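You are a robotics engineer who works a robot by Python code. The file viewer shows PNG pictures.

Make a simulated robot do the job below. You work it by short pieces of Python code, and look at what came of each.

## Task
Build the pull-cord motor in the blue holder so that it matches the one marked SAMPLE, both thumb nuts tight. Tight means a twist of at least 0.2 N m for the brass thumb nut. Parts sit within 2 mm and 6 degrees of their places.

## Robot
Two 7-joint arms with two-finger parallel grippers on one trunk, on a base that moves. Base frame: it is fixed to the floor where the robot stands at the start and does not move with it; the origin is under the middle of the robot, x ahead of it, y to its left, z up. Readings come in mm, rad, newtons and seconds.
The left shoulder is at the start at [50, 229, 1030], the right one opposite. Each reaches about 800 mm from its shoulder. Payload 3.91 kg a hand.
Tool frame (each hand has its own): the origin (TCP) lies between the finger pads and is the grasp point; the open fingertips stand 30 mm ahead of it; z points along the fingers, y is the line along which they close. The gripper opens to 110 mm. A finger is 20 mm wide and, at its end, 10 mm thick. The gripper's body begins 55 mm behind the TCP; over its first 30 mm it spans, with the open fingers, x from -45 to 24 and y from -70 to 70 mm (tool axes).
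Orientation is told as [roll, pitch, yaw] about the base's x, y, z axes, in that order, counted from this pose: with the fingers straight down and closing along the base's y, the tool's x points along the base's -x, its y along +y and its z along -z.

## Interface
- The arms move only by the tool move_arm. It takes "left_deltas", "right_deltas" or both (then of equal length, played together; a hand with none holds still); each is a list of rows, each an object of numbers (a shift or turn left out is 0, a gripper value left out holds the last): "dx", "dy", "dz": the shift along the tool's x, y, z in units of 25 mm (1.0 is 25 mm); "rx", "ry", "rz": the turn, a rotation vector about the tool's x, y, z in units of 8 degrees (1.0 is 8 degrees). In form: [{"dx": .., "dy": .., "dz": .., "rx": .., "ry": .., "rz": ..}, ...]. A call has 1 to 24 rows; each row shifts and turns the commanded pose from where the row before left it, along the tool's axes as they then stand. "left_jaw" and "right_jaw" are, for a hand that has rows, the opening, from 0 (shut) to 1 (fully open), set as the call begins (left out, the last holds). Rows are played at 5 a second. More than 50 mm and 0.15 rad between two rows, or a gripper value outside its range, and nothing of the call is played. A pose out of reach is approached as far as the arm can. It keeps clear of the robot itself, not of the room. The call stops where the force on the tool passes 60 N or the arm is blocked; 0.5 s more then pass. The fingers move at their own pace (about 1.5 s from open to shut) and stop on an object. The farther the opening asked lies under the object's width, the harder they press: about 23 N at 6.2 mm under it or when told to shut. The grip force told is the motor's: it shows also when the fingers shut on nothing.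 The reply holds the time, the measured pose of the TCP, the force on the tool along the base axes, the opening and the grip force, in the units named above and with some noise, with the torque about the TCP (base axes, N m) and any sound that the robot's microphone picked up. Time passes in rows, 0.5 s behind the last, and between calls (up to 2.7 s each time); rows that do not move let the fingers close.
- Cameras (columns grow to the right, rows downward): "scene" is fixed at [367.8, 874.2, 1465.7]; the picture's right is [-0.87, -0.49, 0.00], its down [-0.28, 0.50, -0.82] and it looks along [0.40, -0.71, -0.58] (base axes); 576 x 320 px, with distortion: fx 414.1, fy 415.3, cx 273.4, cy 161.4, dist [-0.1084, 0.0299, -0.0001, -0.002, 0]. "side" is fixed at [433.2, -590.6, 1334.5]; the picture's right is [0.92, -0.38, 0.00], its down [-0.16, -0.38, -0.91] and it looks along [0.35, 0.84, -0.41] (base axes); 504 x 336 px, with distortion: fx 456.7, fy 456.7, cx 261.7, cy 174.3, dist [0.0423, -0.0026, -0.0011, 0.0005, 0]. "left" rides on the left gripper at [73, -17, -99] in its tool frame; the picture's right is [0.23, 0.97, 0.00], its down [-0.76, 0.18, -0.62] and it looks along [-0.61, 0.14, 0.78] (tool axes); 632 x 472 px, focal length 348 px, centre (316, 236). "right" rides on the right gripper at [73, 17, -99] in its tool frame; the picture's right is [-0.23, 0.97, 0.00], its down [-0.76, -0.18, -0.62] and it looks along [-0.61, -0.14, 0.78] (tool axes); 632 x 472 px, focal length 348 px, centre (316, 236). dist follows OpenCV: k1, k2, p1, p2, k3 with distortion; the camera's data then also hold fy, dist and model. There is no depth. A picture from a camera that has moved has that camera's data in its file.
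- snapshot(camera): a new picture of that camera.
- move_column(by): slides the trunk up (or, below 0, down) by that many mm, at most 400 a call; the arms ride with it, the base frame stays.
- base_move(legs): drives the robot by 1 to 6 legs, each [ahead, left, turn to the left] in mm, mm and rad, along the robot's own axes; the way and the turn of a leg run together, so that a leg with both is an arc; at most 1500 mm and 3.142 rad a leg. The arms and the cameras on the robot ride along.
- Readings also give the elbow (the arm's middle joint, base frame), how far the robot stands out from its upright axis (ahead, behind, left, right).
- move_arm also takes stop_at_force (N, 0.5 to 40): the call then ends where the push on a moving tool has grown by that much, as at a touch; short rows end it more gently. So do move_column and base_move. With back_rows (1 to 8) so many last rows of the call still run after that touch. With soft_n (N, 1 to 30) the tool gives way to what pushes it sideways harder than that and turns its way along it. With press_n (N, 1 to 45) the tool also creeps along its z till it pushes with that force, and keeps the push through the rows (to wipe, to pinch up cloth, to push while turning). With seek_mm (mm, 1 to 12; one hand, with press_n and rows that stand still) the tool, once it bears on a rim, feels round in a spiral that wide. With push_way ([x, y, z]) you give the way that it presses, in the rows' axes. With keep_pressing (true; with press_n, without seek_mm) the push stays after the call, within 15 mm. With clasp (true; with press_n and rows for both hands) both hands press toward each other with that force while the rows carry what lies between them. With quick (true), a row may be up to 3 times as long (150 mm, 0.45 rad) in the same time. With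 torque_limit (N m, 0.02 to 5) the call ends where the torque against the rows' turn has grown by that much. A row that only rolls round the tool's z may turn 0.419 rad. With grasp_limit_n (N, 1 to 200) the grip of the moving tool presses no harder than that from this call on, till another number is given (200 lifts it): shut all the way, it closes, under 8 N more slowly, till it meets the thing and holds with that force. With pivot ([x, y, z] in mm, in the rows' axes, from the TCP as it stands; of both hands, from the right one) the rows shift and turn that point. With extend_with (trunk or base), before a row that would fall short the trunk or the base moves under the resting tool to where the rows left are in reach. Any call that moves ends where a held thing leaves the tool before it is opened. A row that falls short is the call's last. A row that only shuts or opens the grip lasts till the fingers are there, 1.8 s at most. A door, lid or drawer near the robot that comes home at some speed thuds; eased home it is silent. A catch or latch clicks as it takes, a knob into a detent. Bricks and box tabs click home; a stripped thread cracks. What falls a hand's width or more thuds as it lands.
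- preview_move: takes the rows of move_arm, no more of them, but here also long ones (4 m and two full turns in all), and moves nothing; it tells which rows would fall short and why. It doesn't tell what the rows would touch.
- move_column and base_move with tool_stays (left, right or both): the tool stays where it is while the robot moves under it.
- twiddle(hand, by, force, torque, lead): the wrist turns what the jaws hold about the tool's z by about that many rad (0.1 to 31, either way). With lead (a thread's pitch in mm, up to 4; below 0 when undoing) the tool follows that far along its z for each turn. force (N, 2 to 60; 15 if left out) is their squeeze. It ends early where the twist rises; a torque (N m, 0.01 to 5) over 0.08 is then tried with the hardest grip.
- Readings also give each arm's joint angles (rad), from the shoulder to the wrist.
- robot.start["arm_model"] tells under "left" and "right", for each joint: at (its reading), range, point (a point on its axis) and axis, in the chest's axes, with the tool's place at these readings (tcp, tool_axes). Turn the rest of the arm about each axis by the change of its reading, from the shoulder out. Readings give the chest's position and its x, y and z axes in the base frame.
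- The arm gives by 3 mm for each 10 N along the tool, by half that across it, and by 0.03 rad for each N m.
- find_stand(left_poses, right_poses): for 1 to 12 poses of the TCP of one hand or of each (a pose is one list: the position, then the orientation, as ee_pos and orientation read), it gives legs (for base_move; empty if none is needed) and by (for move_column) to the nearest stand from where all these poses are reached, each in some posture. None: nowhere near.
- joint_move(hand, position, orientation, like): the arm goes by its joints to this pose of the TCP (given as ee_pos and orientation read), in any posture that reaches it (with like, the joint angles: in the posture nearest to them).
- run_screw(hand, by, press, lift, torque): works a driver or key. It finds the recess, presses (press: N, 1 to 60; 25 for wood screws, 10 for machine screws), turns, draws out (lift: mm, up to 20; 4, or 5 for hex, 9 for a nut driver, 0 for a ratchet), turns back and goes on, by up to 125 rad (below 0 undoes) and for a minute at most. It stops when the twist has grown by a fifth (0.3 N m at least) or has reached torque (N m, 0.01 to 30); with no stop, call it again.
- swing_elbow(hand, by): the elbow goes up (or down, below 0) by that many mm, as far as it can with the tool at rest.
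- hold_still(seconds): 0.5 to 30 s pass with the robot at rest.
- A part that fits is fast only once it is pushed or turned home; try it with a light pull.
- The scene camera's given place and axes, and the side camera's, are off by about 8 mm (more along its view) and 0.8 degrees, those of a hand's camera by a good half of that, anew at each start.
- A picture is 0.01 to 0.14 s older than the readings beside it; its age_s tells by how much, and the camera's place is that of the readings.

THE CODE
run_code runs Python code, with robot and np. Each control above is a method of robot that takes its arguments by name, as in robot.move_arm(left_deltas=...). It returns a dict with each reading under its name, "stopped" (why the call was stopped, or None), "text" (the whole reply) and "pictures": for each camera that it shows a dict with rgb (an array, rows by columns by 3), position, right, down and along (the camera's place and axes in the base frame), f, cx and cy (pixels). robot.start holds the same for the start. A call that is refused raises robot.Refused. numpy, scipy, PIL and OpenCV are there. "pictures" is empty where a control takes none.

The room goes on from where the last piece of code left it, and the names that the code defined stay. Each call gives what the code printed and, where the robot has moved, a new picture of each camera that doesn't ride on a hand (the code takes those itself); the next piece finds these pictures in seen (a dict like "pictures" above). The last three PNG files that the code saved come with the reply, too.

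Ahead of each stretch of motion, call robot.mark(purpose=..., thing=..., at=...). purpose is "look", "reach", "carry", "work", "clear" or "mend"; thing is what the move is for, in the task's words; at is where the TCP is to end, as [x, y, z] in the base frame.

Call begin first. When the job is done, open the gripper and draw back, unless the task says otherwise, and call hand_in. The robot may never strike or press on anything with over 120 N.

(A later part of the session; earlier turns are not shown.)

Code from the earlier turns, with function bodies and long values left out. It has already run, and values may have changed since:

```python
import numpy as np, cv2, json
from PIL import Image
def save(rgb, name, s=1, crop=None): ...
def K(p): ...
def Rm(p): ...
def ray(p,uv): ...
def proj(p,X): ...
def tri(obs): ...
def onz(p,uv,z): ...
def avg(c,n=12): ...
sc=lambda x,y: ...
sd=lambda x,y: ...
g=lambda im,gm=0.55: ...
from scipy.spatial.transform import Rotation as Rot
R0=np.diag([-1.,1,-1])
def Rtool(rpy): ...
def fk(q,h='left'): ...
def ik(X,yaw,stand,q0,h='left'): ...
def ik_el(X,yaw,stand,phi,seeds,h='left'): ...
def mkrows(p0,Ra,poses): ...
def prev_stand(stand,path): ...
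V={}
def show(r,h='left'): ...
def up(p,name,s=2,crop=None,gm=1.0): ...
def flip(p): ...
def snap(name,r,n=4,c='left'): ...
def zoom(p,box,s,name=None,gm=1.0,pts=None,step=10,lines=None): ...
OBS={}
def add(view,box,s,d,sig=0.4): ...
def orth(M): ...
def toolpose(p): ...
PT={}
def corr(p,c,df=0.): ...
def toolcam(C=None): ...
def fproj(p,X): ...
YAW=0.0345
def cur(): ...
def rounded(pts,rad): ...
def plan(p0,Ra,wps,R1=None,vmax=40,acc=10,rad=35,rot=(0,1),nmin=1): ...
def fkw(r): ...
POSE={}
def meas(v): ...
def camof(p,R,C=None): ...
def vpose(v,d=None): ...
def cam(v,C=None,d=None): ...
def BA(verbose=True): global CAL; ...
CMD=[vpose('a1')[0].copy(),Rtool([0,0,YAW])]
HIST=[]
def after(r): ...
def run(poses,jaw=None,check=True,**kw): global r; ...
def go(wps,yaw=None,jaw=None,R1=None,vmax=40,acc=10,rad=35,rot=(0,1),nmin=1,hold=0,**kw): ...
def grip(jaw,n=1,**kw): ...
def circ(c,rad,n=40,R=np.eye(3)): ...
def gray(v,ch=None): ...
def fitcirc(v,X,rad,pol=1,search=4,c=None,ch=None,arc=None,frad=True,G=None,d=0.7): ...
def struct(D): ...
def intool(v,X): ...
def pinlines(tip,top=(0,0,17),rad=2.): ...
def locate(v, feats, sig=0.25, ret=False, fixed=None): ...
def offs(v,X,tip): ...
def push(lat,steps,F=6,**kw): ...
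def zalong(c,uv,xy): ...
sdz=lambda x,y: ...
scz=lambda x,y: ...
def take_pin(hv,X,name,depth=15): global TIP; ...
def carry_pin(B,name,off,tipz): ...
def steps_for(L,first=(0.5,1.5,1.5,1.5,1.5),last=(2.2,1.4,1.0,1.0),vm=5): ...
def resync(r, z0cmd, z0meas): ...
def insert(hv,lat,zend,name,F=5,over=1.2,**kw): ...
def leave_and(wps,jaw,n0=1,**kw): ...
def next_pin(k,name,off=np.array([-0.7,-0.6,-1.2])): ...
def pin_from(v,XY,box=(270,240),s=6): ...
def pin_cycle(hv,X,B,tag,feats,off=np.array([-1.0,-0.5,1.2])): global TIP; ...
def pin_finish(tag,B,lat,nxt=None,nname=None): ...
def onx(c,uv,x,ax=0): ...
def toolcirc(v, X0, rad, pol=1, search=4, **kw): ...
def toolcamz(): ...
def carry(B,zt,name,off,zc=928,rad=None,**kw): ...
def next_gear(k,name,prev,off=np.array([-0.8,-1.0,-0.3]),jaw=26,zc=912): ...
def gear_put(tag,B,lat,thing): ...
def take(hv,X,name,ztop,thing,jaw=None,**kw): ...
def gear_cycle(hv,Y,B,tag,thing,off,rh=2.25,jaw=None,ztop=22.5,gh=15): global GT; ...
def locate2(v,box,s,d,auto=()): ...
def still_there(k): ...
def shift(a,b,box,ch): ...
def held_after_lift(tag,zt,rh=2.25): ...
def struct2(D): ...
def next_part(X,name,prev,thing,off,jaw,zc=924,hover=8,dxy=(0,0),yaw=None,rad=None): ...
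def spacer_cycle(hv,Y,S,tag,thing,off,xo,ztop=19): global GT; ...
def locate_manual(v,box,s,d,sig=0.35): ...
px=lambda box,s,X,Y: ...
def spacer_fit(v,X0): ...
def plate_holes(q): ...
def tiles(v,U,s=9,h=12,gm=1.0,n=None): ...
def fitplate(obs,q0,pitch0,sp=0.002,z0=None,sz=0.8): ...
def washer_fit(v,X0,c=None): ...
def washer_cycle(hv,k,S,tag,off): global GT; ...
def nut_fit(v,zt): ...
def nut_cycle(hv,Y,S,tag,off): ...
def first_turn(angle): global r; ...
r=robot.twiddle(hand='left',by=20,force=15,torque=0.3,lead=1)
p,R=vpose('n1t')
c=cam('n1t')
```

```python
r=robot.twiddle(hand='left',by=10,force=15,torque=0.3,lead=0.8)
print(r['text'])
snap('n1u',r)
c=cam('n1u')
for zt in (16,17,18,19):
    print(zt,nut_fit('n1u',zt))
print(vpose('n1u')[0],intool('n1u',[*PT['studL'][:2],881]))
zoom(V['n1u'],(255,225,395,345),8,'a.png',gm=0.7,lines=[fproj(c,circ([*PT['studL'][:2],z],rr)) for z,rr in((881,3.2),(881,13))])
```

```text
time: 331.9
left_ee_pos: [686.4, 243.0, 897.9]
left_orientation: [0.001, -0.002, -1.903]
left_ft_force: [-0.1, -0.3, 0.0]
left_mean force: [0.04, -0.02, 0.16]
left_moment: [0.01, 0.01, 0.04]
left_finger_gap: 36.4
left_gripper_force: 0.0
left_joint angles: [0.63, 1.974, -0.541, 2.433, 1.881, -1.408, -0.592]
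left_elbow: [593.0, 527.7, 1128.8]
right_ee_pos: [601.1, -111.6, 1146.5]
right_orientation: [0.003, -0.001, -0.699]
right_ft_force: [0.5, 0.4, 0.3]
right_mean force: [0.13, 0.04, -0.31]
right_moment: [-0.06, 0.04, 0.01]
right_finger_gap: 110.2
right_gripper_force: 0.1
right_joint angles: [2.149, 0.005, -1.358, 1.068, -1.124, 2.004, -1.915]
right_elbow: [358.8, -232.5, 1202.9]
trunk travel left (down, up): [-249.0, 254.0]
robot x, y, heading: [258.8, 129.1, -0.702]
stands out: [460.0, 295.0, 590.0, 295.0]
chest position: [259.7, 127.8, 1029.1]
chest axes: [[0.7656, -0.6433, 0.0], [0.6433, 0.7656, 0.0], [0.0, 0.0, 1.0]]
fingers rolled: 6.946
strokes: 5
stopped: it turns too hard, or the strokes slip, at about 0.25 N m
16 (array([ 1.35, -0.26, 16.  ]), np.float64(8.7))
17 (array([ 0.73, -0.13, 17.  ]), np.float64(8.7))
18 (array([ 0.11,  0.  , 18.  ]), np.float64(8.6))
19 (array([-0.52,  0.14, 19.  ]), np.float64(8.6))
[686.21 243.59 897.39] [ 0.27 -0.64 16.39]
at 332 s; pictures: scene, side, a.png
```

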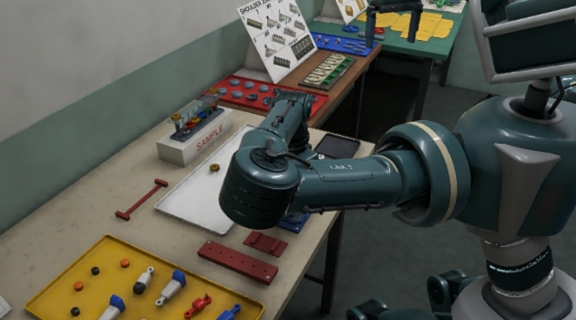

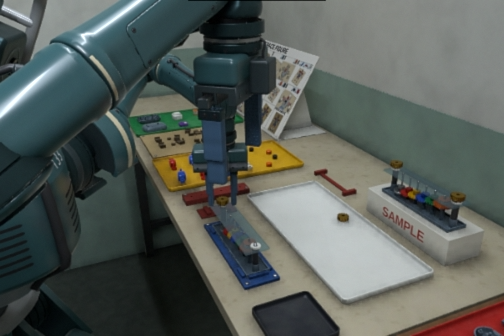

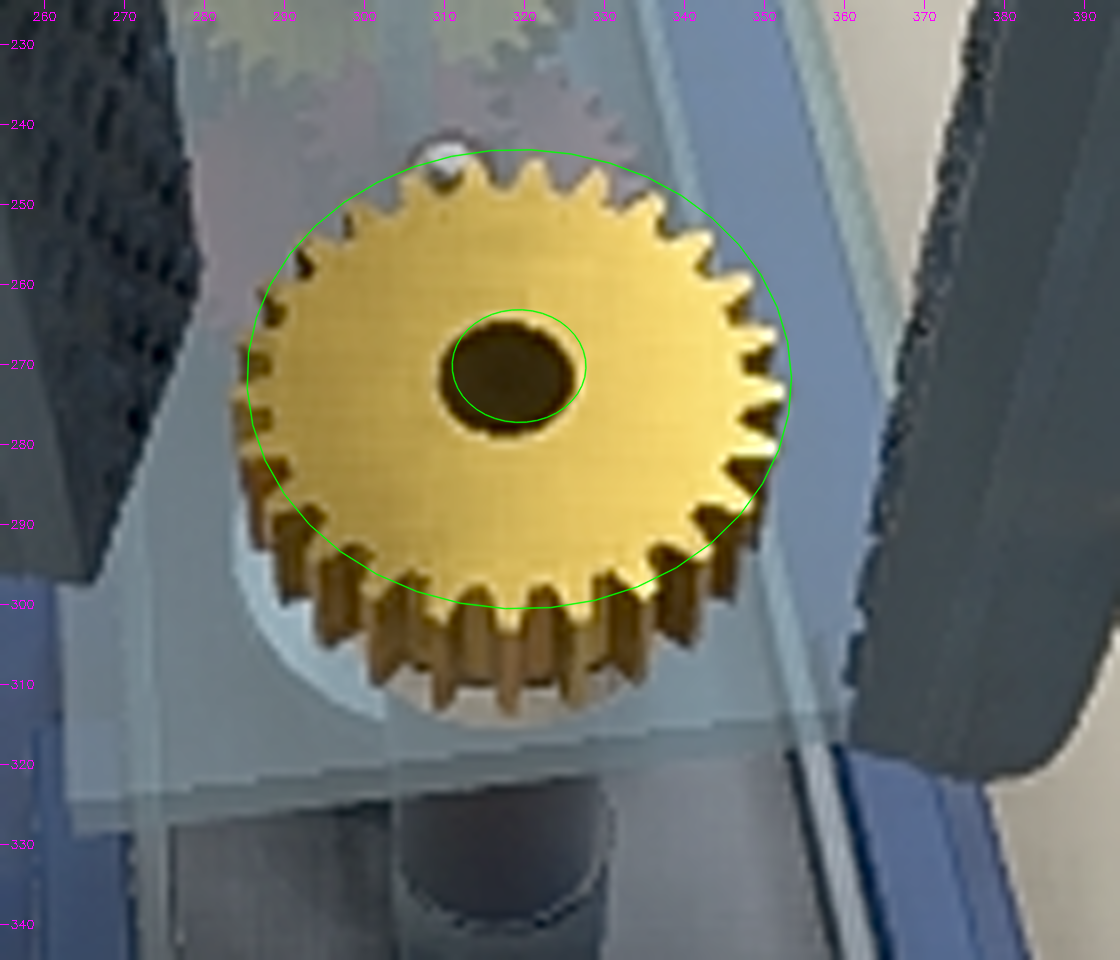

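```python
M=[];T=[]
for i in range(25):
    s=robot.snapshot(camera='left');M.append(s['left_moment']);T.append(s['time'])
M=np.array(M);print(M.mean(0),M.std(0),T[0],T[-1])
Image.fromarray(V['n1u']['rgb']).save('a.png')
```

```text
Traceback (most recent call last):
  File "code104", line 3, in <module>
    s=robot.snapshot(camera='left');M.append(s['left_moment']);T.append(s['time'])
                                             ~^^^^^^^^^^^^^^^
KeyError: 'left_moment'
at 332 s; pictures: none, as the robot has not moved
```

```python
robot.mark(purpose='work',thing='brass thumb nut, last snug to measure the twist',at=[686.0,243.6,897.5])
r=robot.move_arm(left_deltas=[dict(rz=0)],left_jaw=0)
print(r['time'],r['left_ee_pos'],r['left_orientation'],r['left_ft_force'],r['left_moment'],r['left_finger_gap'],r['left_gripper_force'],r['stopped'])
snap('n1v',r)
r=robot.move_arm(left_deltas=[dict(rz=0.03/np.radians(8))]*8,torque_limit=0.3)
print(r['text'])
snap('n1w',r)
Image.fromarray(np.hstack([zoom(V[v],(270,230,370,330),6,gm=0.7) for v in('n1u','n1v','n1w')])).save('a.png')
```

```text
332.7 [686.4, 243.0, 897.9] [0.0, -0.002, -1.903] [-0.5, -0.5, 0.0] [0.0, -0.01, -0.01] 22.8 23.0 None
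time: 335.5
left_ee_pos: [686.7, 243.4, 897.9]
left_orientation: [-0.001, -0.003, -2.029]
left_ft_force: [-0.4, -0.3, 0.2]
left_moment: [0.0, 0.0, 0.04]
left_finger_gap: 23.1
left_gripper_force: 23.2
left_joint angles: [0.644, 1.969, -0.552, 2.433, 1.878, -1.417, -0.717]
left_elbow: [594.4, 527.2, 1128.0]
right_ee_pos: [601.1, -111.7, 1146.5]
right_orientation: [0.003, -0.001, -0.699]
right_ft_force: [-0.6, 0.1, 0.7]
right_moment: [0.0, -0.01, 0.02]
right_finger_gap: 110.2
right_gripper_force: 0.0
right_joint angles: [2.149, 0.005, -1.358, 1.068, -1.124, 2.004, -1.915]
right_elbow: [358.8, -232.5, 1202.9]
left joints allow a turn about the tool's z of: [2.269, -4.014]
trunk travel left (down, up): [-249.0, 254.0]
robot x, y, heading: [258.8, 129.1, -0.702]
stands out: [460.0, 295.0, 591.0, 295.0]
chest position: [259.7, 127.8, 1029.1]
chest axes: [[0.7656, -0.6433, 0.0], [0.6433, 0.7656, 0.0], [0.0, 0.0, 1.0]]
stopped in row 6 (left hand): the torque grew by the amount asked; the commanded pose is now the measured one
at 335 s; pictures: scene, side, a.png
```

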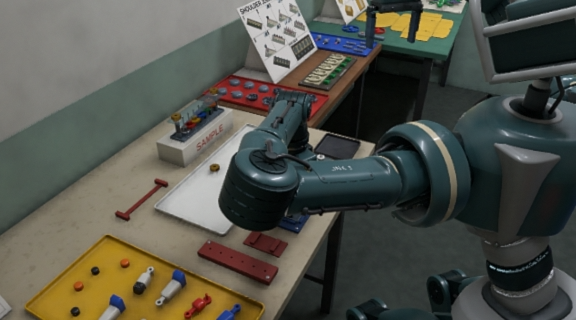

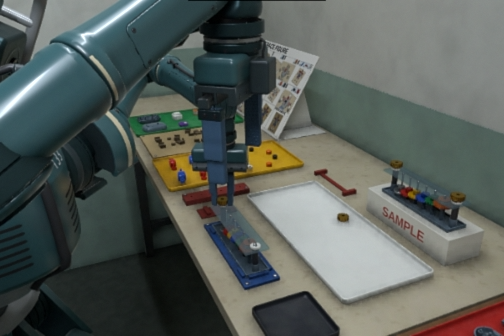

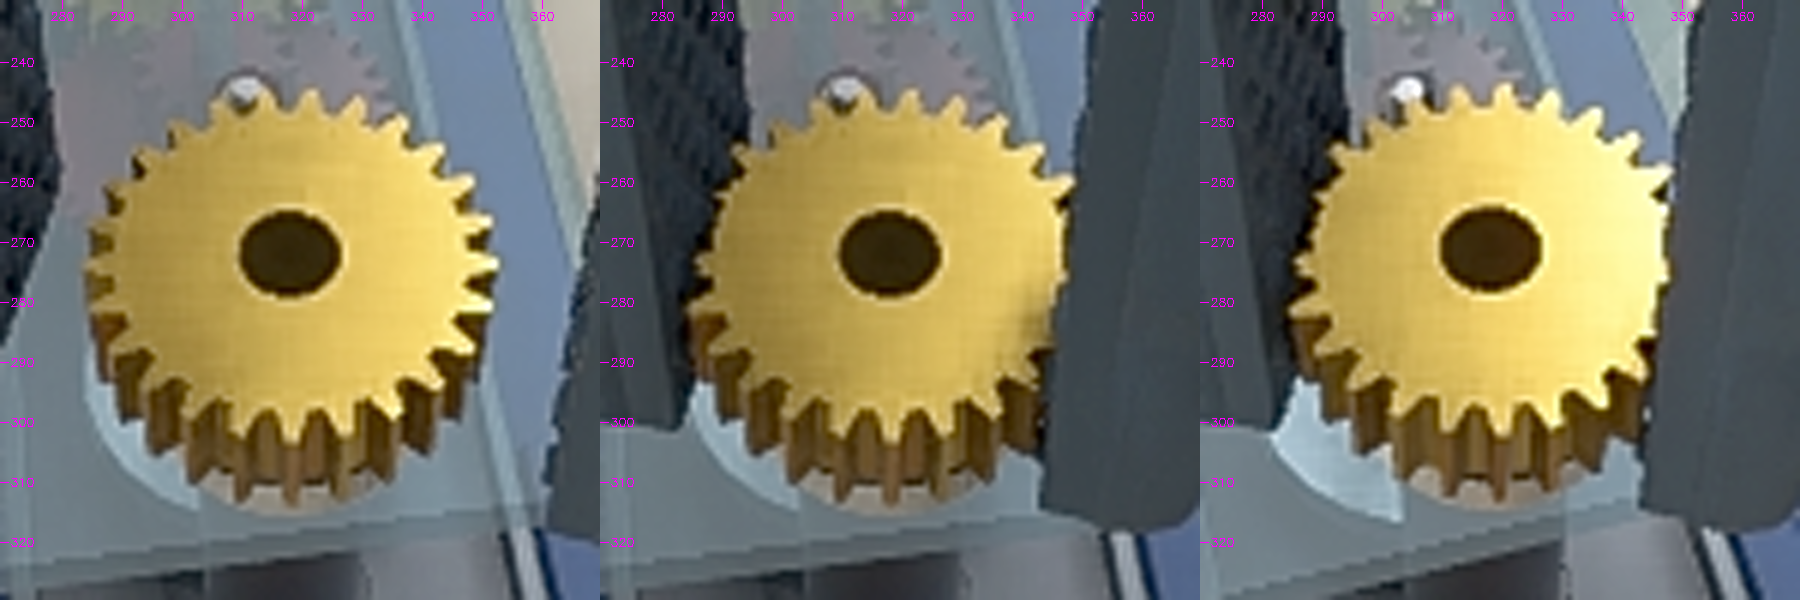

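```python
print(still_there('nutB'),PT['nutB'],PT.get('nutA'))
p,R=vpose('n1w');print(p,V['n1w']['ee'],V['n1w']['rpy'],Rot.from_matrix(R@R0).as_euler('xyz'))
ps=np.array([cur()[0] for i in range(12)]);print(ps.mean(0),ps.std(0))
rs=np.array([Rot.from_matrix(cur()[1]@R0).as_euler('xyz') for i in range(12)]);print(rs.mean(0)*1000,rs.std(0)*1000)
for h in HIST[-14:]:
    print(h[0],(h[2]+h[4])/2-h[0],h[5])
```

```text
nutB match with start picture 1.0
True [947.25 174.24 816.19] [928.45 254.64 816.57]
[686.28 243.95 897.72] [686.7 243.4 897.9] [-0.   -0.   -2.03] [-0.   -0.   -2.03]
[685.86 244.5  897.53] [0. 0. 0.]
[   -0.59    -0.55 -2026.56] [0. 0. 0.]
[692.47  69.36 891.69] [-2.61 -0.83  0.94] [ 0.   -0.01 -1.54]
[692.47  69.36 892.69] [-2.71 -0.82 -0.07] [ 0.   -0.01 -1.54]
[675.19 336.78 852.02] [-0.99 -1.29 -1.69] [ 0.   -0.01 -1.54]
[675.23 336.98 841.13] [-1.95 -1.88 -2.37] [ 0.01 -0.   -1.54]
[675.23 336.98 841.13] [-2.01 -1.88 -2.32] [ 0.01 -0.   -1.54]
[687.   245.12 905.6 ] [-1.48 -1.91 -1.08] [ 0.01 -0.   -1.54]
[686.5  246.55 894.48] [-0.77 -1.59 -0.36] [ 0.   -0.01 -1.54]
[686.5  246.55 893.68] [-1.71 -1.74 -1.07] [ 0.   -0.01 -1.54]
[929.65 255.94 855.7 ] [-0.87 -2.12  0.3 ] [-0.   -0.    0.04]
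[929.64 256.11 835.6 ] [-1.51 -1.63  0.37] [-0.   -0.    0.04]
[929.64 256.11 835.6 ] [-1.45 -1.62  0.33] [-0.   -0.    0.04]
[687.   245.02 910.79] [-1.22 -0.55 -1.33] [-0.   -0.    0.04]
[686.36 244.43 901.79] [-1.58 -0.26  0.87] [-0.   -0.    0.04]
[686.36 244.43 903.83] [-1.4  -1.13 -1.95] [-0.    0.01  2.37]
at 335 s; pictures: none, as the robot has not moved
```

```python
CMD[0]=np.array([686.3,244.0,897.7]);CMD[1]=Rtool([-0.001,-0.0015,-2.028])
robot.mark(purpose='clear',thing='first brass thumb nut',at=[686.3,244.0,925])
grip(39)
X=PT['nutB'];t=X+[0,0,38]-np.array([-1.2,-1.5,-0.2])
robot.mark(purpose='reach',thing='second brass thumb nut',at=[X[0],X[1],X[2]+19.5])
c0=CMD[0].copy()
go([[c0[0],c0[1],930],[t[0],t[1],930],t],yaw=YAW,rad=[12,50],vmax=40,acc=6,rot=(0.0,0.95),hold=1)
snap('n2v',r)
u=fitcirc('n2v',X,3.2,1,search=6,ch=[.5,.5,0]);print(u)
c=cam('n2v')
Y=onz(c,u[0],816.4);print(Y,Y-X)
zoom(V['n2v'],(250,230,400,350),7,'a.png',gm=0.7,lines=[fproj(c,circ(Y,3.2)),fproj(c,circ(Y,13))])
```

```text
t 336.0 stop None | pos [686.28 243.95 897.71] rpy [   -0.81    -1.72 -2027.74] m-cmd [-0.02 -0.05  0.01] | F [-1.1, -0.5, 0.3] M [-0.02, 0.01, 0.0] gap 38.6 gf 0.1
t 340.0 stop None | pos [948.34 176.36 853.91] rpy [-0.1   2.49 33.29] m-cmd [-0.1   0.62 -0.48] | F [0.4, 0.2, -0.7] M [-0.01, 0.0, 0.01] gap 38.6 gf 0.1
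(array([320.04, 301.71]), np.float64(3.3208503845188293), np.float64(5.11105145331081))
[945.95 174.71 816.4 ] [-1.3   0.47  0.21]
at 340 s; pictures: scene, side, a.png
```

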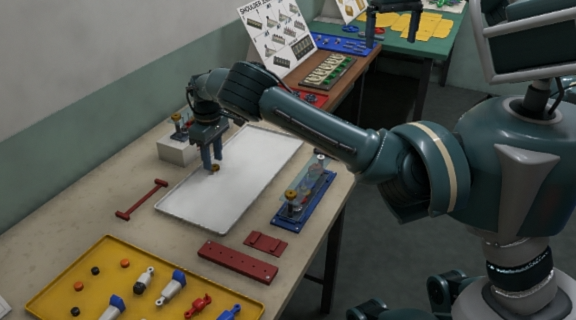

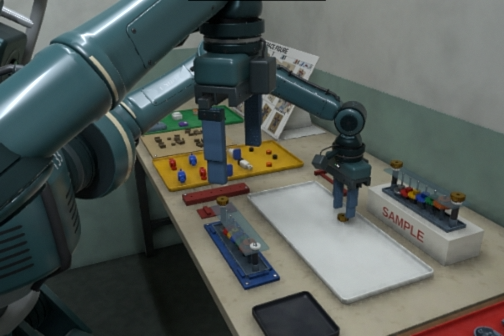

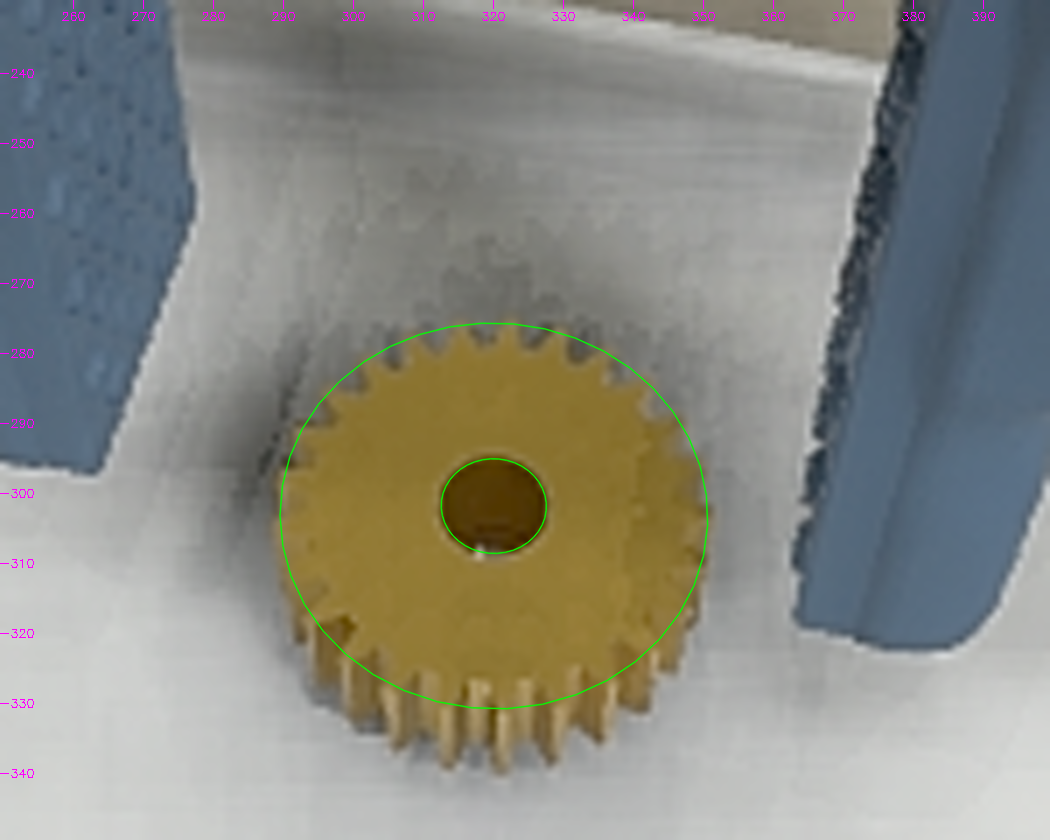

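```python
zt2=nut_cycle('n2v',Y,'studR','n2',np.array([-0.6,0.6,-0.6]))
```

```text
t 341.0 stop None | pos [945.88 174.82 836.37] rpy [-0.57  1.6  33.38] m-cmd [-0.22  0.73 -0.01] | F [0.1, -0.1, 0.8] M [0.0, 0.01, -0.01] gap 32.7 gf 0.0
zt 19.73410786305128 (array([-0.26, -0.54, 19.73]), np.float64(4.8))
t 341.6 stop None | pos [946.01 174.75 836.58] rpy [-0.86  1.34 33.4 ] m-cmd [-0.09  0.65  0.2 ] | F [0.2, -0.1, 0.0] M [-0.03, 0.02, 0.01] gap 22.9 gf 23.6
(array([-0.64,  0.04, 19.73]), np.float64(4.6))
t 344.6 stop None | pos [692.25  68.22 910.95] rpy [-1.07  2.4  33.42] m-cmd [0.31 1.2  0.17] | F [0.1, 0.2, -0.8] M [-0.03, -0.02, -0.01] gap 22.7 gf 23.3
(array([-0.65,  0.04, 19.73]), np.float64(5.5))
at 345 s; pictures: scene, side, b.png, a.png
```

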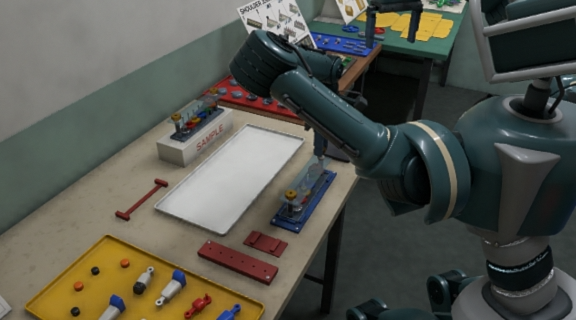

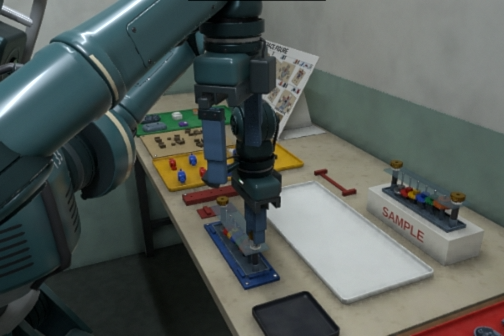

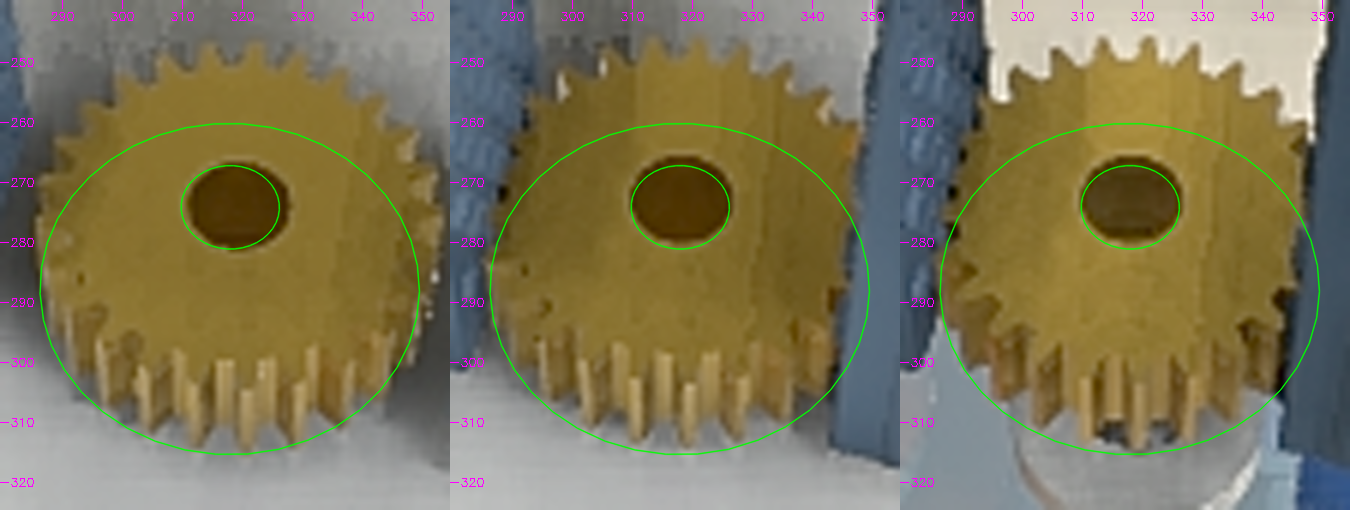

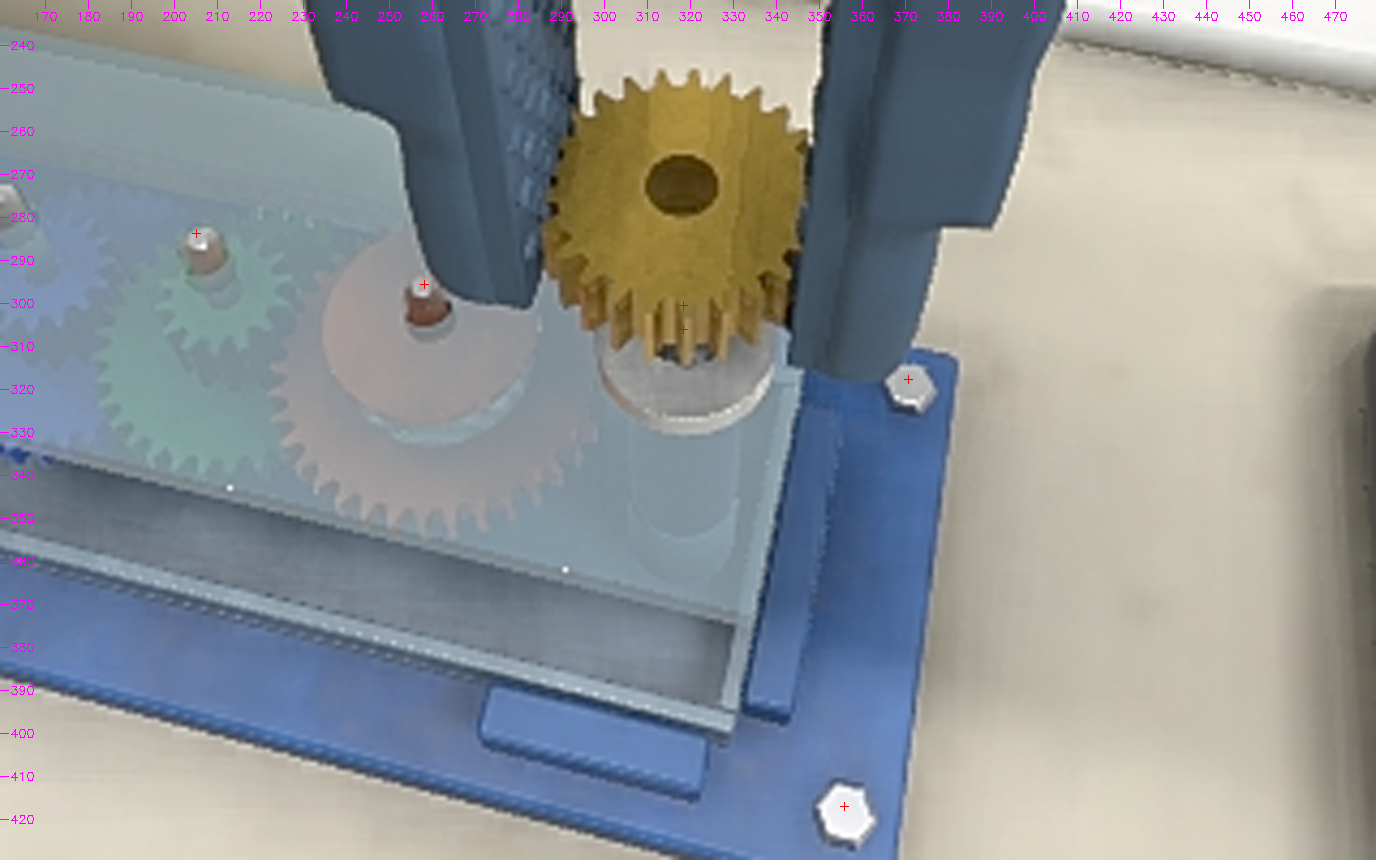

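```python
c=cam('n2h')
ims=[]
for k in('hsFR','hsNR','ax6','ax5c'):
    u=fproj(c,PT[k])[0];x,y=int(round(u[0])),int(round(u[1]));print(k,u)
    ims.append(zoom(V['n2h'],(x-12,y-12,x+12,y+14),16,gm=0.9,pts=[u]))
Image.fromarray(np.hstack(ims)).save('a.png')
for v in V:
    if (v,'hsFR') in OBS and v in POSE: print(v,POSE[v]*[1,1,1,1e3,1e3,1e3])
```

```text
hsFR [370.71 317.68]
hsNR [355.84 417.09]
ax6 [258.11 295.64]
ax5c [205.09 283.72]
d2 [-0.45 -1.33  0.28 -0.11  0.06 -0.71]
a4 [ 0.37 -0.4  -0.03  0.93 -0.2   0.49]
g6ar [-0.31  1.19  0.52 -0.67 -0.27  0.43]
g6i [-0.12  0.11 -1.18  0.97 -0.25  0.72]
s1h [ 0.11 -0.03  1.11 -0.35 -0.05  0.  ]
s1i [-0.28  0.05 -0.12 -0.24  0.05  0.13]
t1h [ 0.29 -0.23 -0.06 -0.23  0.03  0.03]
at 345 s; pictures: a.png
```

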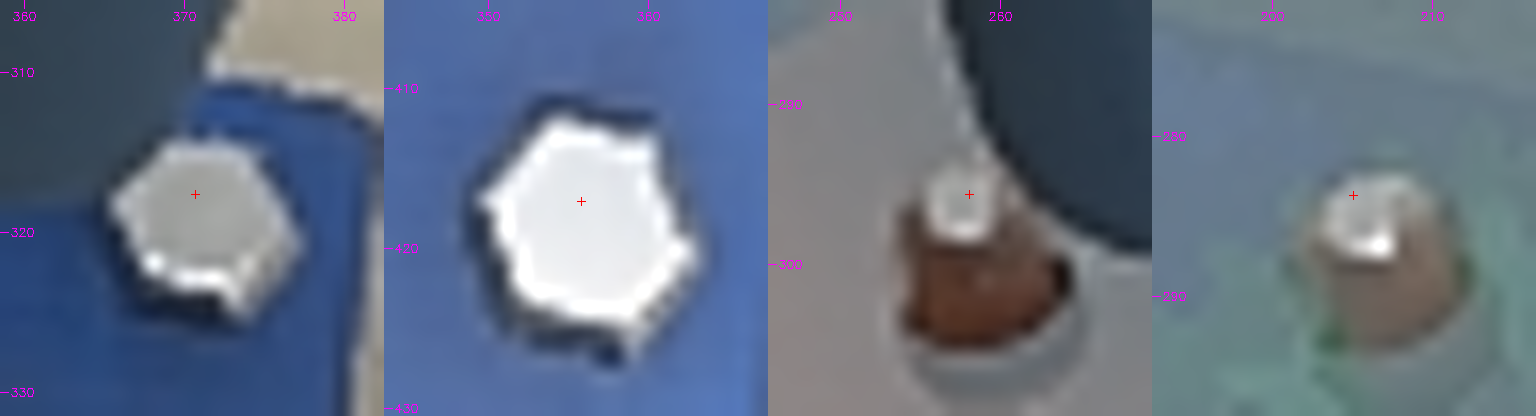

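```python
add('n2h',(359,306),16,{'hsFR':(200,210)},0.35);add('n2h',(344,405),16,{'hsNR':(204,218)},0.35);add('n2h',(246,284),16,{'ax6':(194,205)},0.7)
locate_manual('n2h',(193,272),16,{'ax5c':(208,218)},0.35)
print(vpose('n2h')[0],CMD[0])
for zt in(19.0,19.3,19.73):
    a=nut_fit('n2h',zt)[0];GT=a+[0,0,15.0];print(zt,a,offs('n2h',PT['studR'],GT))
print('n1h',[ (zt,nut_fit('n1h',zt)[0]) for zt in(19.1,19.5)],intool('n1h',PT['studL']))
print(intool('n2h',PT['studR']))
c=cam('n2h')
zoom(V['n2h'],(285,285,355,345),14,'a.png',gm=0.8,lines=[fproj(c,circ([*PT['studR'][:2],z],rr)) for z,rr in((865.5,10),(871.25,3),(865.5,3.6))])
```

```text
n2h corr [ 0.41  0.2   0.19  0.44 -0.11 -0.09] {'hsFR': 0.16, 'hsNR': 0.15, 'ax6': 0.75, 'ax5c': 0.46}
[692.67  68.42 911.14] [691.94  67.02 910.78]
19.0 [-0.19 -0.05 19.  ] [-1.45 -0.73 -5.88]
19.3 [-0.38 -0.01 19.3 ] [-1.63 -0.78 -5.58]
19.73 [-0.65  0.04 19.73] [-1.9  -0.84 -5.15]
n1h [(19.1, array([ 0.11,  0.06, 19.1 ])), (19.5, array([-0.13,  0.11, 19.5 ]))] [ 0.72 -0.45 38.36]
[ 1.26 -0.73 39.89]
at 345 s; pictures: a.png
```

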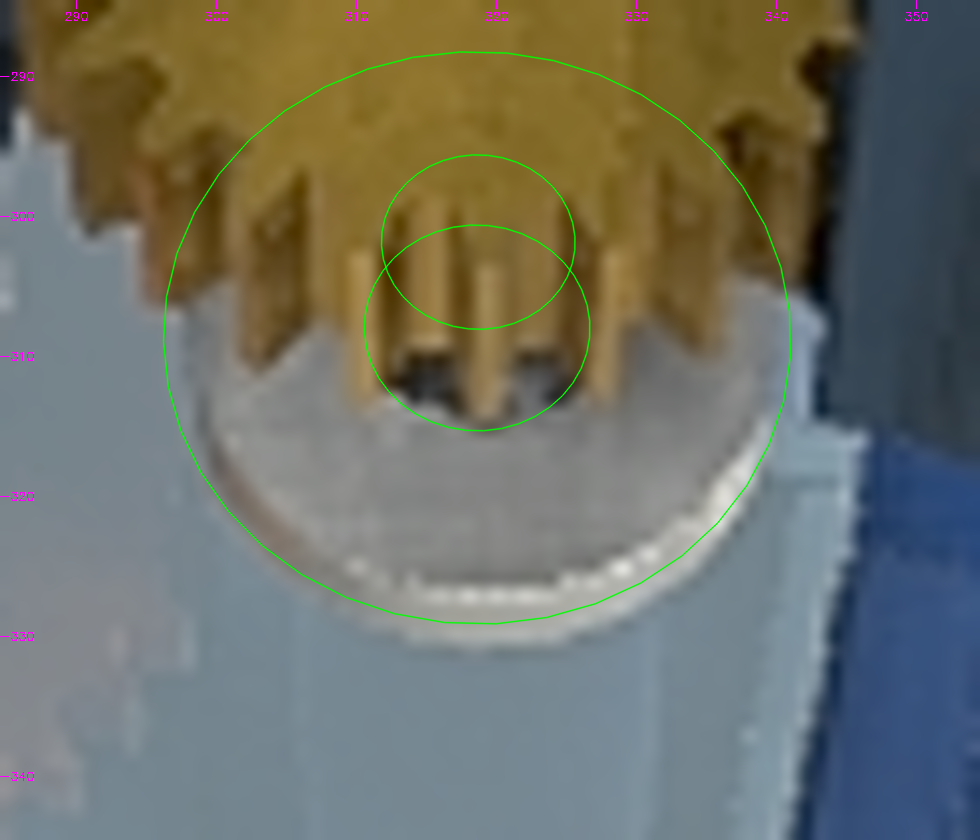

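```python
GT=np.array([-0.5,0.0,34.7]);d=offs('n2h',PT['studR'],GT);print(d)
robot.mark(purpose='carry',thing='brass thumb nut onto its stud',at=[PT['studR'][0],PT['studR'][1],903])
z0c=CMD[0][2];z0m=(HIST[-1][2][2]+HIST[-1][4][2])/2
push(d[:2],[0.4,1.2,1.3,1.3,1.2,1.2,1.1,1.1,1.0],F=4);resync(r,z0c,z0m)
snap('n2i',r);print(nut_fit('n2i',19.55),vpose('n2i')[0],CMD[0])
zoom(V['n2i'],(160,230,480,430),4.3,'a.png',gm=0.7,pts=fproj(cam('n2i'),[PT[k] for k in('hsFR','hsNR','ax6','ax5c')]))
```

```text
[-1.75 -0.79 -5.18]
t 347.1 stop stopped in row 9 (left hand): the force on the tool changed by as much as was asked; the commanded pose now lies on the row's line, as far along as the tool got | pos [690.25  68.06 902.49] rpy [-0.56  1.34 33.92] m-cmd [0.06 1.83 1.5 ] | F [-0.7, 0.4, -0.2] M [0.0, 0.0, 0.01] gap 22.7 gf 22.8
   >> stopped in row 9 (left hand): the force on the tool changed by as much as was asked; the commanded pose now lies on the row's line, as far along as the tool got
(array([-0.53,  0.02, 19.55]), np.float64(6.2)) [690.25  68.06 902.49] [690.19  66.23 902.32]
at 347 s; pictures: scene, side, a.png
```

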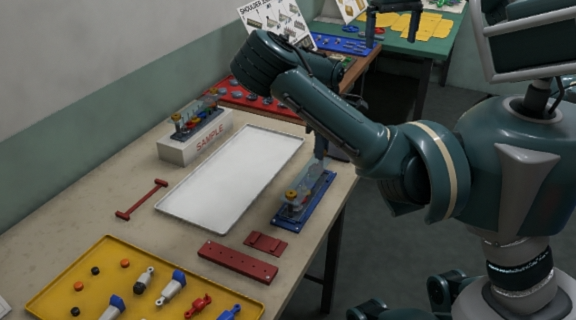

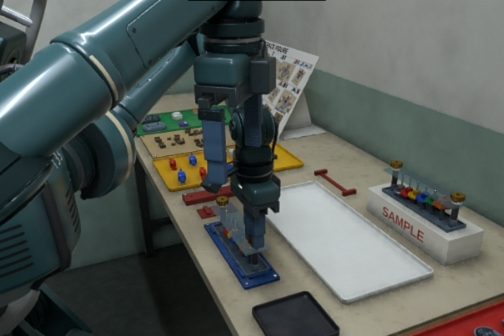

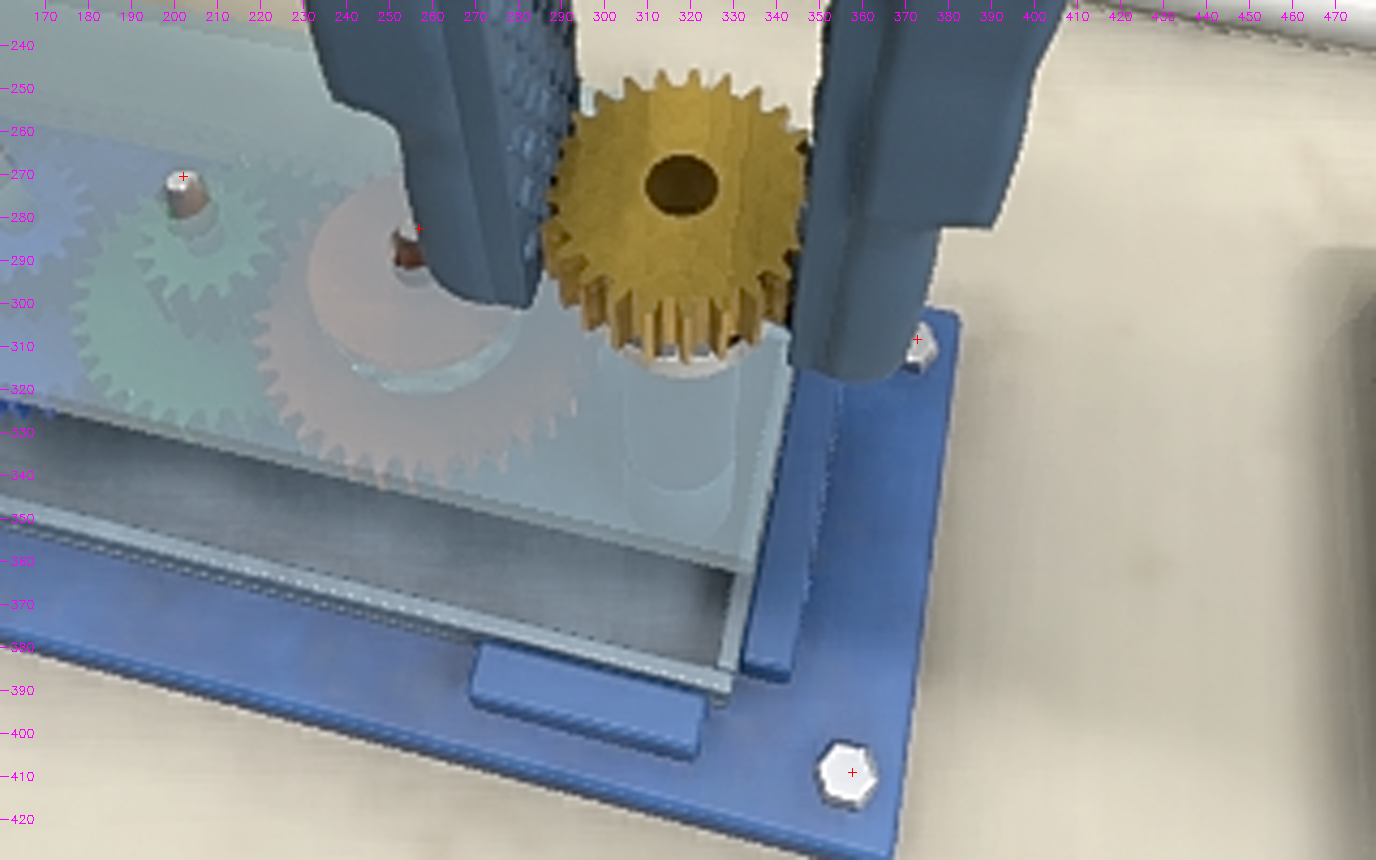

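```python
allow=r["left joints allow a turn about the tool's z of"];print(allow,r['left_joint angles'])
robot.mark(purpose='work',thing='brass thumb nut, screw it tight',at=[691.3,67.6,898.5])
first_turn(min(3.95,allow[0]-0.35))
snap('n2j',r);print(nut_fit('n2j',19.55))
Image.fromarray(V['n2j']['rgb']).save('a.png')
```

```text
[4.712, -1.396] [-0.579, 2.354, 0.606, 2.152, 2.068, -1.138, 1.655]
every row is in reach
t 350.0 stop None | pos [690.26  66.66 902.39] rpy [  -3.96    3.98 2371.36] m-cmd [0.07 0.43 0.07] | F [2.1, 1.7, 2.5] M [0.03, -0.03, 0.01] gap 22.7 gf 23.9
3.95 [-0.846, 2.183, 0.951, 2.154, 1.899, -1.367, -2.18] [690.1, 67.6, 902.2] [-0.004, 0.003, 2.37]
(array([-0.55, -0.07, 19.55]), np.float64(3.6))
at 350 s; pictures: scene, side, a.png
```

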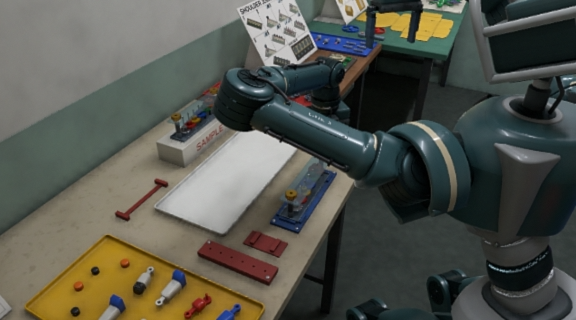

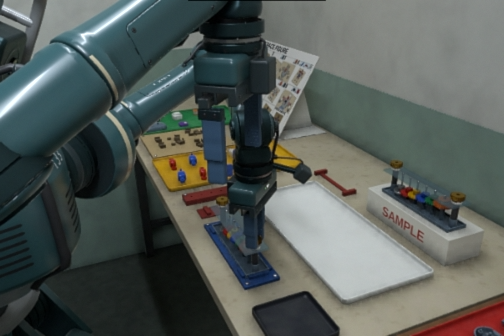

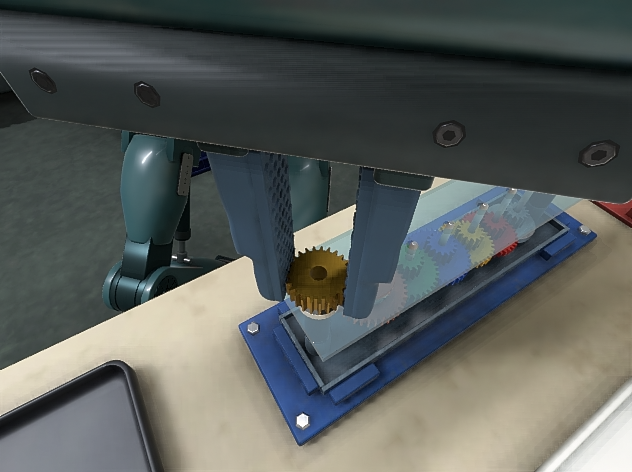

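```python
print(r['left_elbow'])
r=robot.twiddle(hand='left',by=29,force=15,torque=0.08,lead=1)
print(r['text'])
snap('n2t',r)
c=cam('n2t')
for zt in (16,17,18,19,20):
    print(zt,nut_fit('n2t',zt))
print(vpose('n2t')[0],intool('n2t',[*PT['studR'][:2],880]))
zoom(V['n2t'],(255,225,395,345),8,'a.png',gm=0.7,lines=[fproj(c,circ([*PT['studR'][:2],z],rr)) for z,rr in((880,3.2),(880,13))])
```

```text
[719.2, 361.1, 1147.3]
time: 412.4
left_ee_pos: [694.1, 69.0, 899.1]
left_orientation: [0.003, -0.002, 1.841]
left_ft_force: [0.3, -0.2, -0.6]
left_mean force: [0.17, 0.02, 0.11]
left_moment: [0.04, -0.01, 0.02]
left_finger_gap: 36.3
left_gripper_force: 0.0
left_joint angles: [-0.745, 2.227, 0.812, 2.149, 1.951, -1.285, -2.752]
left_elbow: [710.1, 359.8, 1167.4]
right_ee_pos: [601.1, -111.6, 1146.6]
right_orientation: [0.003, -0.001, -0.699]
right_ft_force: [0.6, -0.2, -0.2]
right_mean force: [0.08, -0.03, 0.13]
right_moment: [0.0, 0.01, -0.01]
right_finger_gap: 110.2
right_gripper_force: 0.1
right_joint angles: [2.15, 0.005, -1.358, 1.066, -1.124, 2.004, -1.915]
right_elbow: [359.6, -230.9, 1202.0]
trunk travel left (down, up): [-249.0, 254.0]
robot x, y, heading: [258.8, 129.1, -0.702]
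stands out: [466.0, 295.0, 537.0, 295.0]
chest position: [260.4, 129.4, 1029.1]
chest axes: [[0.7656, -0.6433, 0.0], [0.6433, 0.7656, 0.0], [0.0, 0.0, 1.0]]
fingers rolled: 19.373
strokes: 7
16 (array([ 2.03,  0.69, 16.  ]), np.float64(3.2))
17 (array([ 1.4 ,  0.85, 17.  ]), np.float64(3.2))
18 (array([ 0.77,  1.  , 18.  ]), np.float64(3.2))
19 (array([ 0.15,  1.16, 19.  ]), np.float64(3.1))
20 (array([-0.47,  1.31, 20.  ]), np.float64(3.1))
[692.96  68.89 899.4 ] [ 0.82  1.82 19.4 ]
at 412 s; pictures: scene, side, a.png
```

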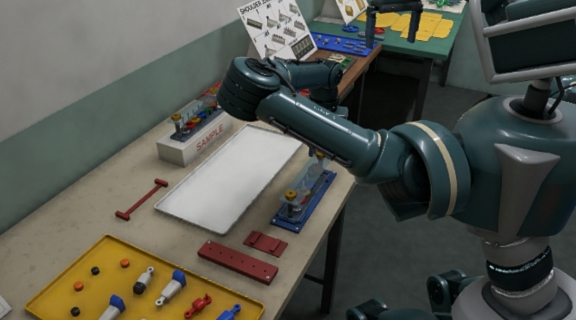

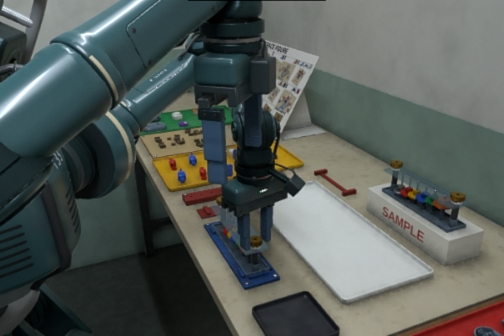

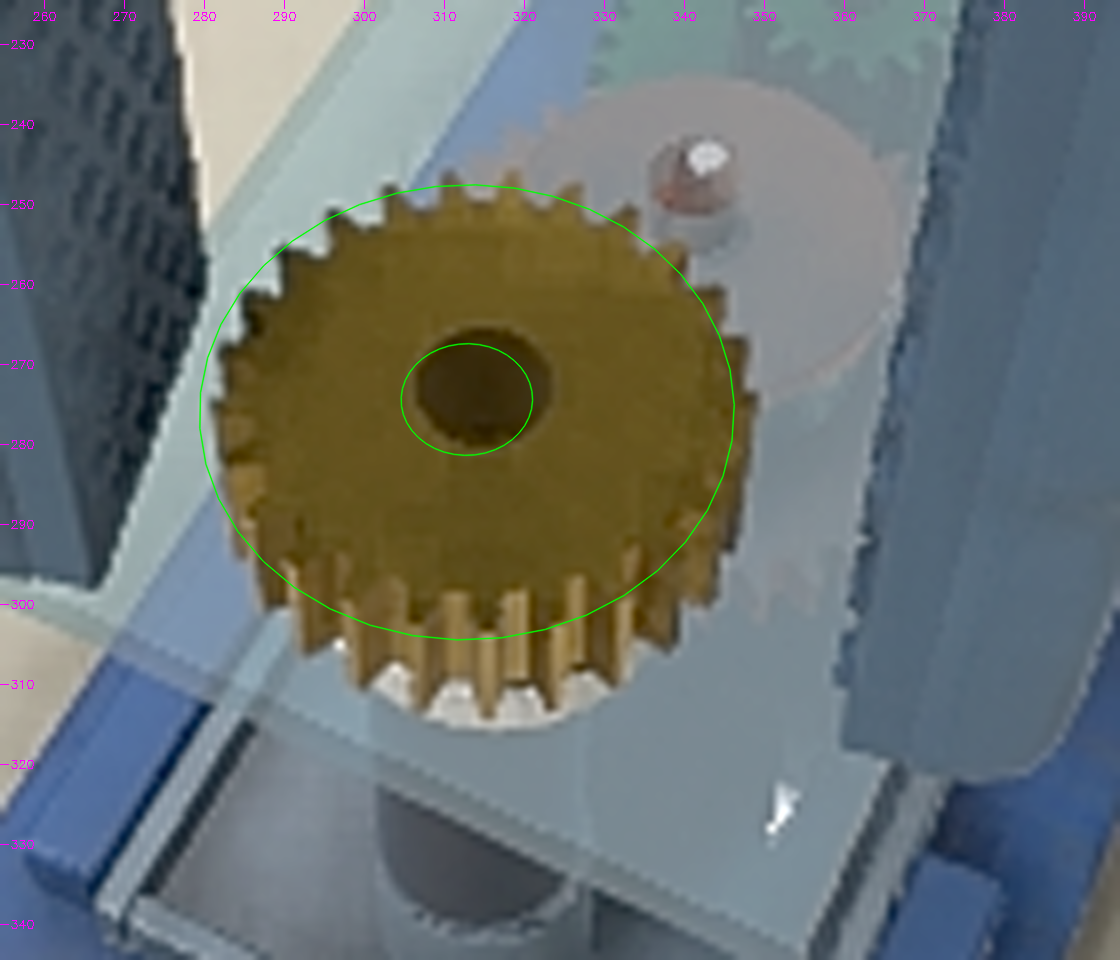

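```python
r=robot.twiddle(hand='left',by=14,force=15,torque=0.08,lead=1)
print(r['text'])
snap('n2u',r)
c=cam('n2u')
for zt in (16,17,18,19,20):
    print(zt,nut_fit('n2u',zt))
print(vpose('n2u')[0],intool('n2u',[*PT['studR'][:2],879.6]))
zoom(V['n2u'],(255,225,395,345),8,'a.png',gm=0.7,lines=[fproj(c,circ([*PT['studR'][:2],z],rr)) for z,rr in((879.6,3.2),(879.6,13))])
```

```text
time: 432.4
left_ee_pos: [692.5, 67.2, 898.8]
left_orientation: [0.002, -0.003, -3.025]
left_ft_force: [0.2, 0.0, -0.1]
left_mean force: [0.17, -0.14, 0.05]
left_moment: [0.0, -0.03, 0.01]
left_finger_gap: 36.3
left_gripper_force: 0.1
left_joint angles: [-0.637, 2.302, 0.67, 2.152, 2.016, -1.187, -1.374]
left_elbow: [697.9, 350.7, 1189.7]
right_ee_pos: [601.1, -111.7, 1146.5]
right_orientation: [0.003, -0.001, -0.699]
right_ft_force: [-0.5, -0.9, -0.5]
right_mean force: [0.02, -0.08, -0.12]
right_moment: [-0.01, 0.0, -0.02]
right_finger_gap: 110.2
right_gripper_force: 0.1
right_joint angles: [2.15, 0.005, -1.358, 1.066, -1.124, 2.004, -1.915]
right_elbow: [359.6, -230.9, 1202.0]
trunk travel left (down, up): [-249.0, 254.0]
robot x, y, heading: [258.8, 129.1, -0.702]
stands out: [460.0, 295.0, 524.0, 295.0]
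chest position: [260.4, 129.4, 1029.1]
chest axes: [[0.7656, -0.6433, 0.0], [0.6433, 0.7656, 0.0], [0.0, 0.0, 1.0]]
fingers rolled: 1.449
strokes: 3
stopped: the twist at the wrist rose to the torque asked for
16 (array([ 2.  , -0.48, 16.  ]), np.float64(5.7))
17 (array([ 1.39, -0.35, 17.  ]), np.float64(5.7))
18 (array([ 0.76, -0.21, 18.  ]), np.float64(5.6))
19 (array([ 0.14, -0.06, 19.  ]), np.float64(5.6))
20 (array([-0.48,  0.08, 20.  ]), np.float64(5.5))
[692.13  67.89 899.03] [-0.78  0.13 19.43]
at 432 s; pictures: scene, side, a.png
```

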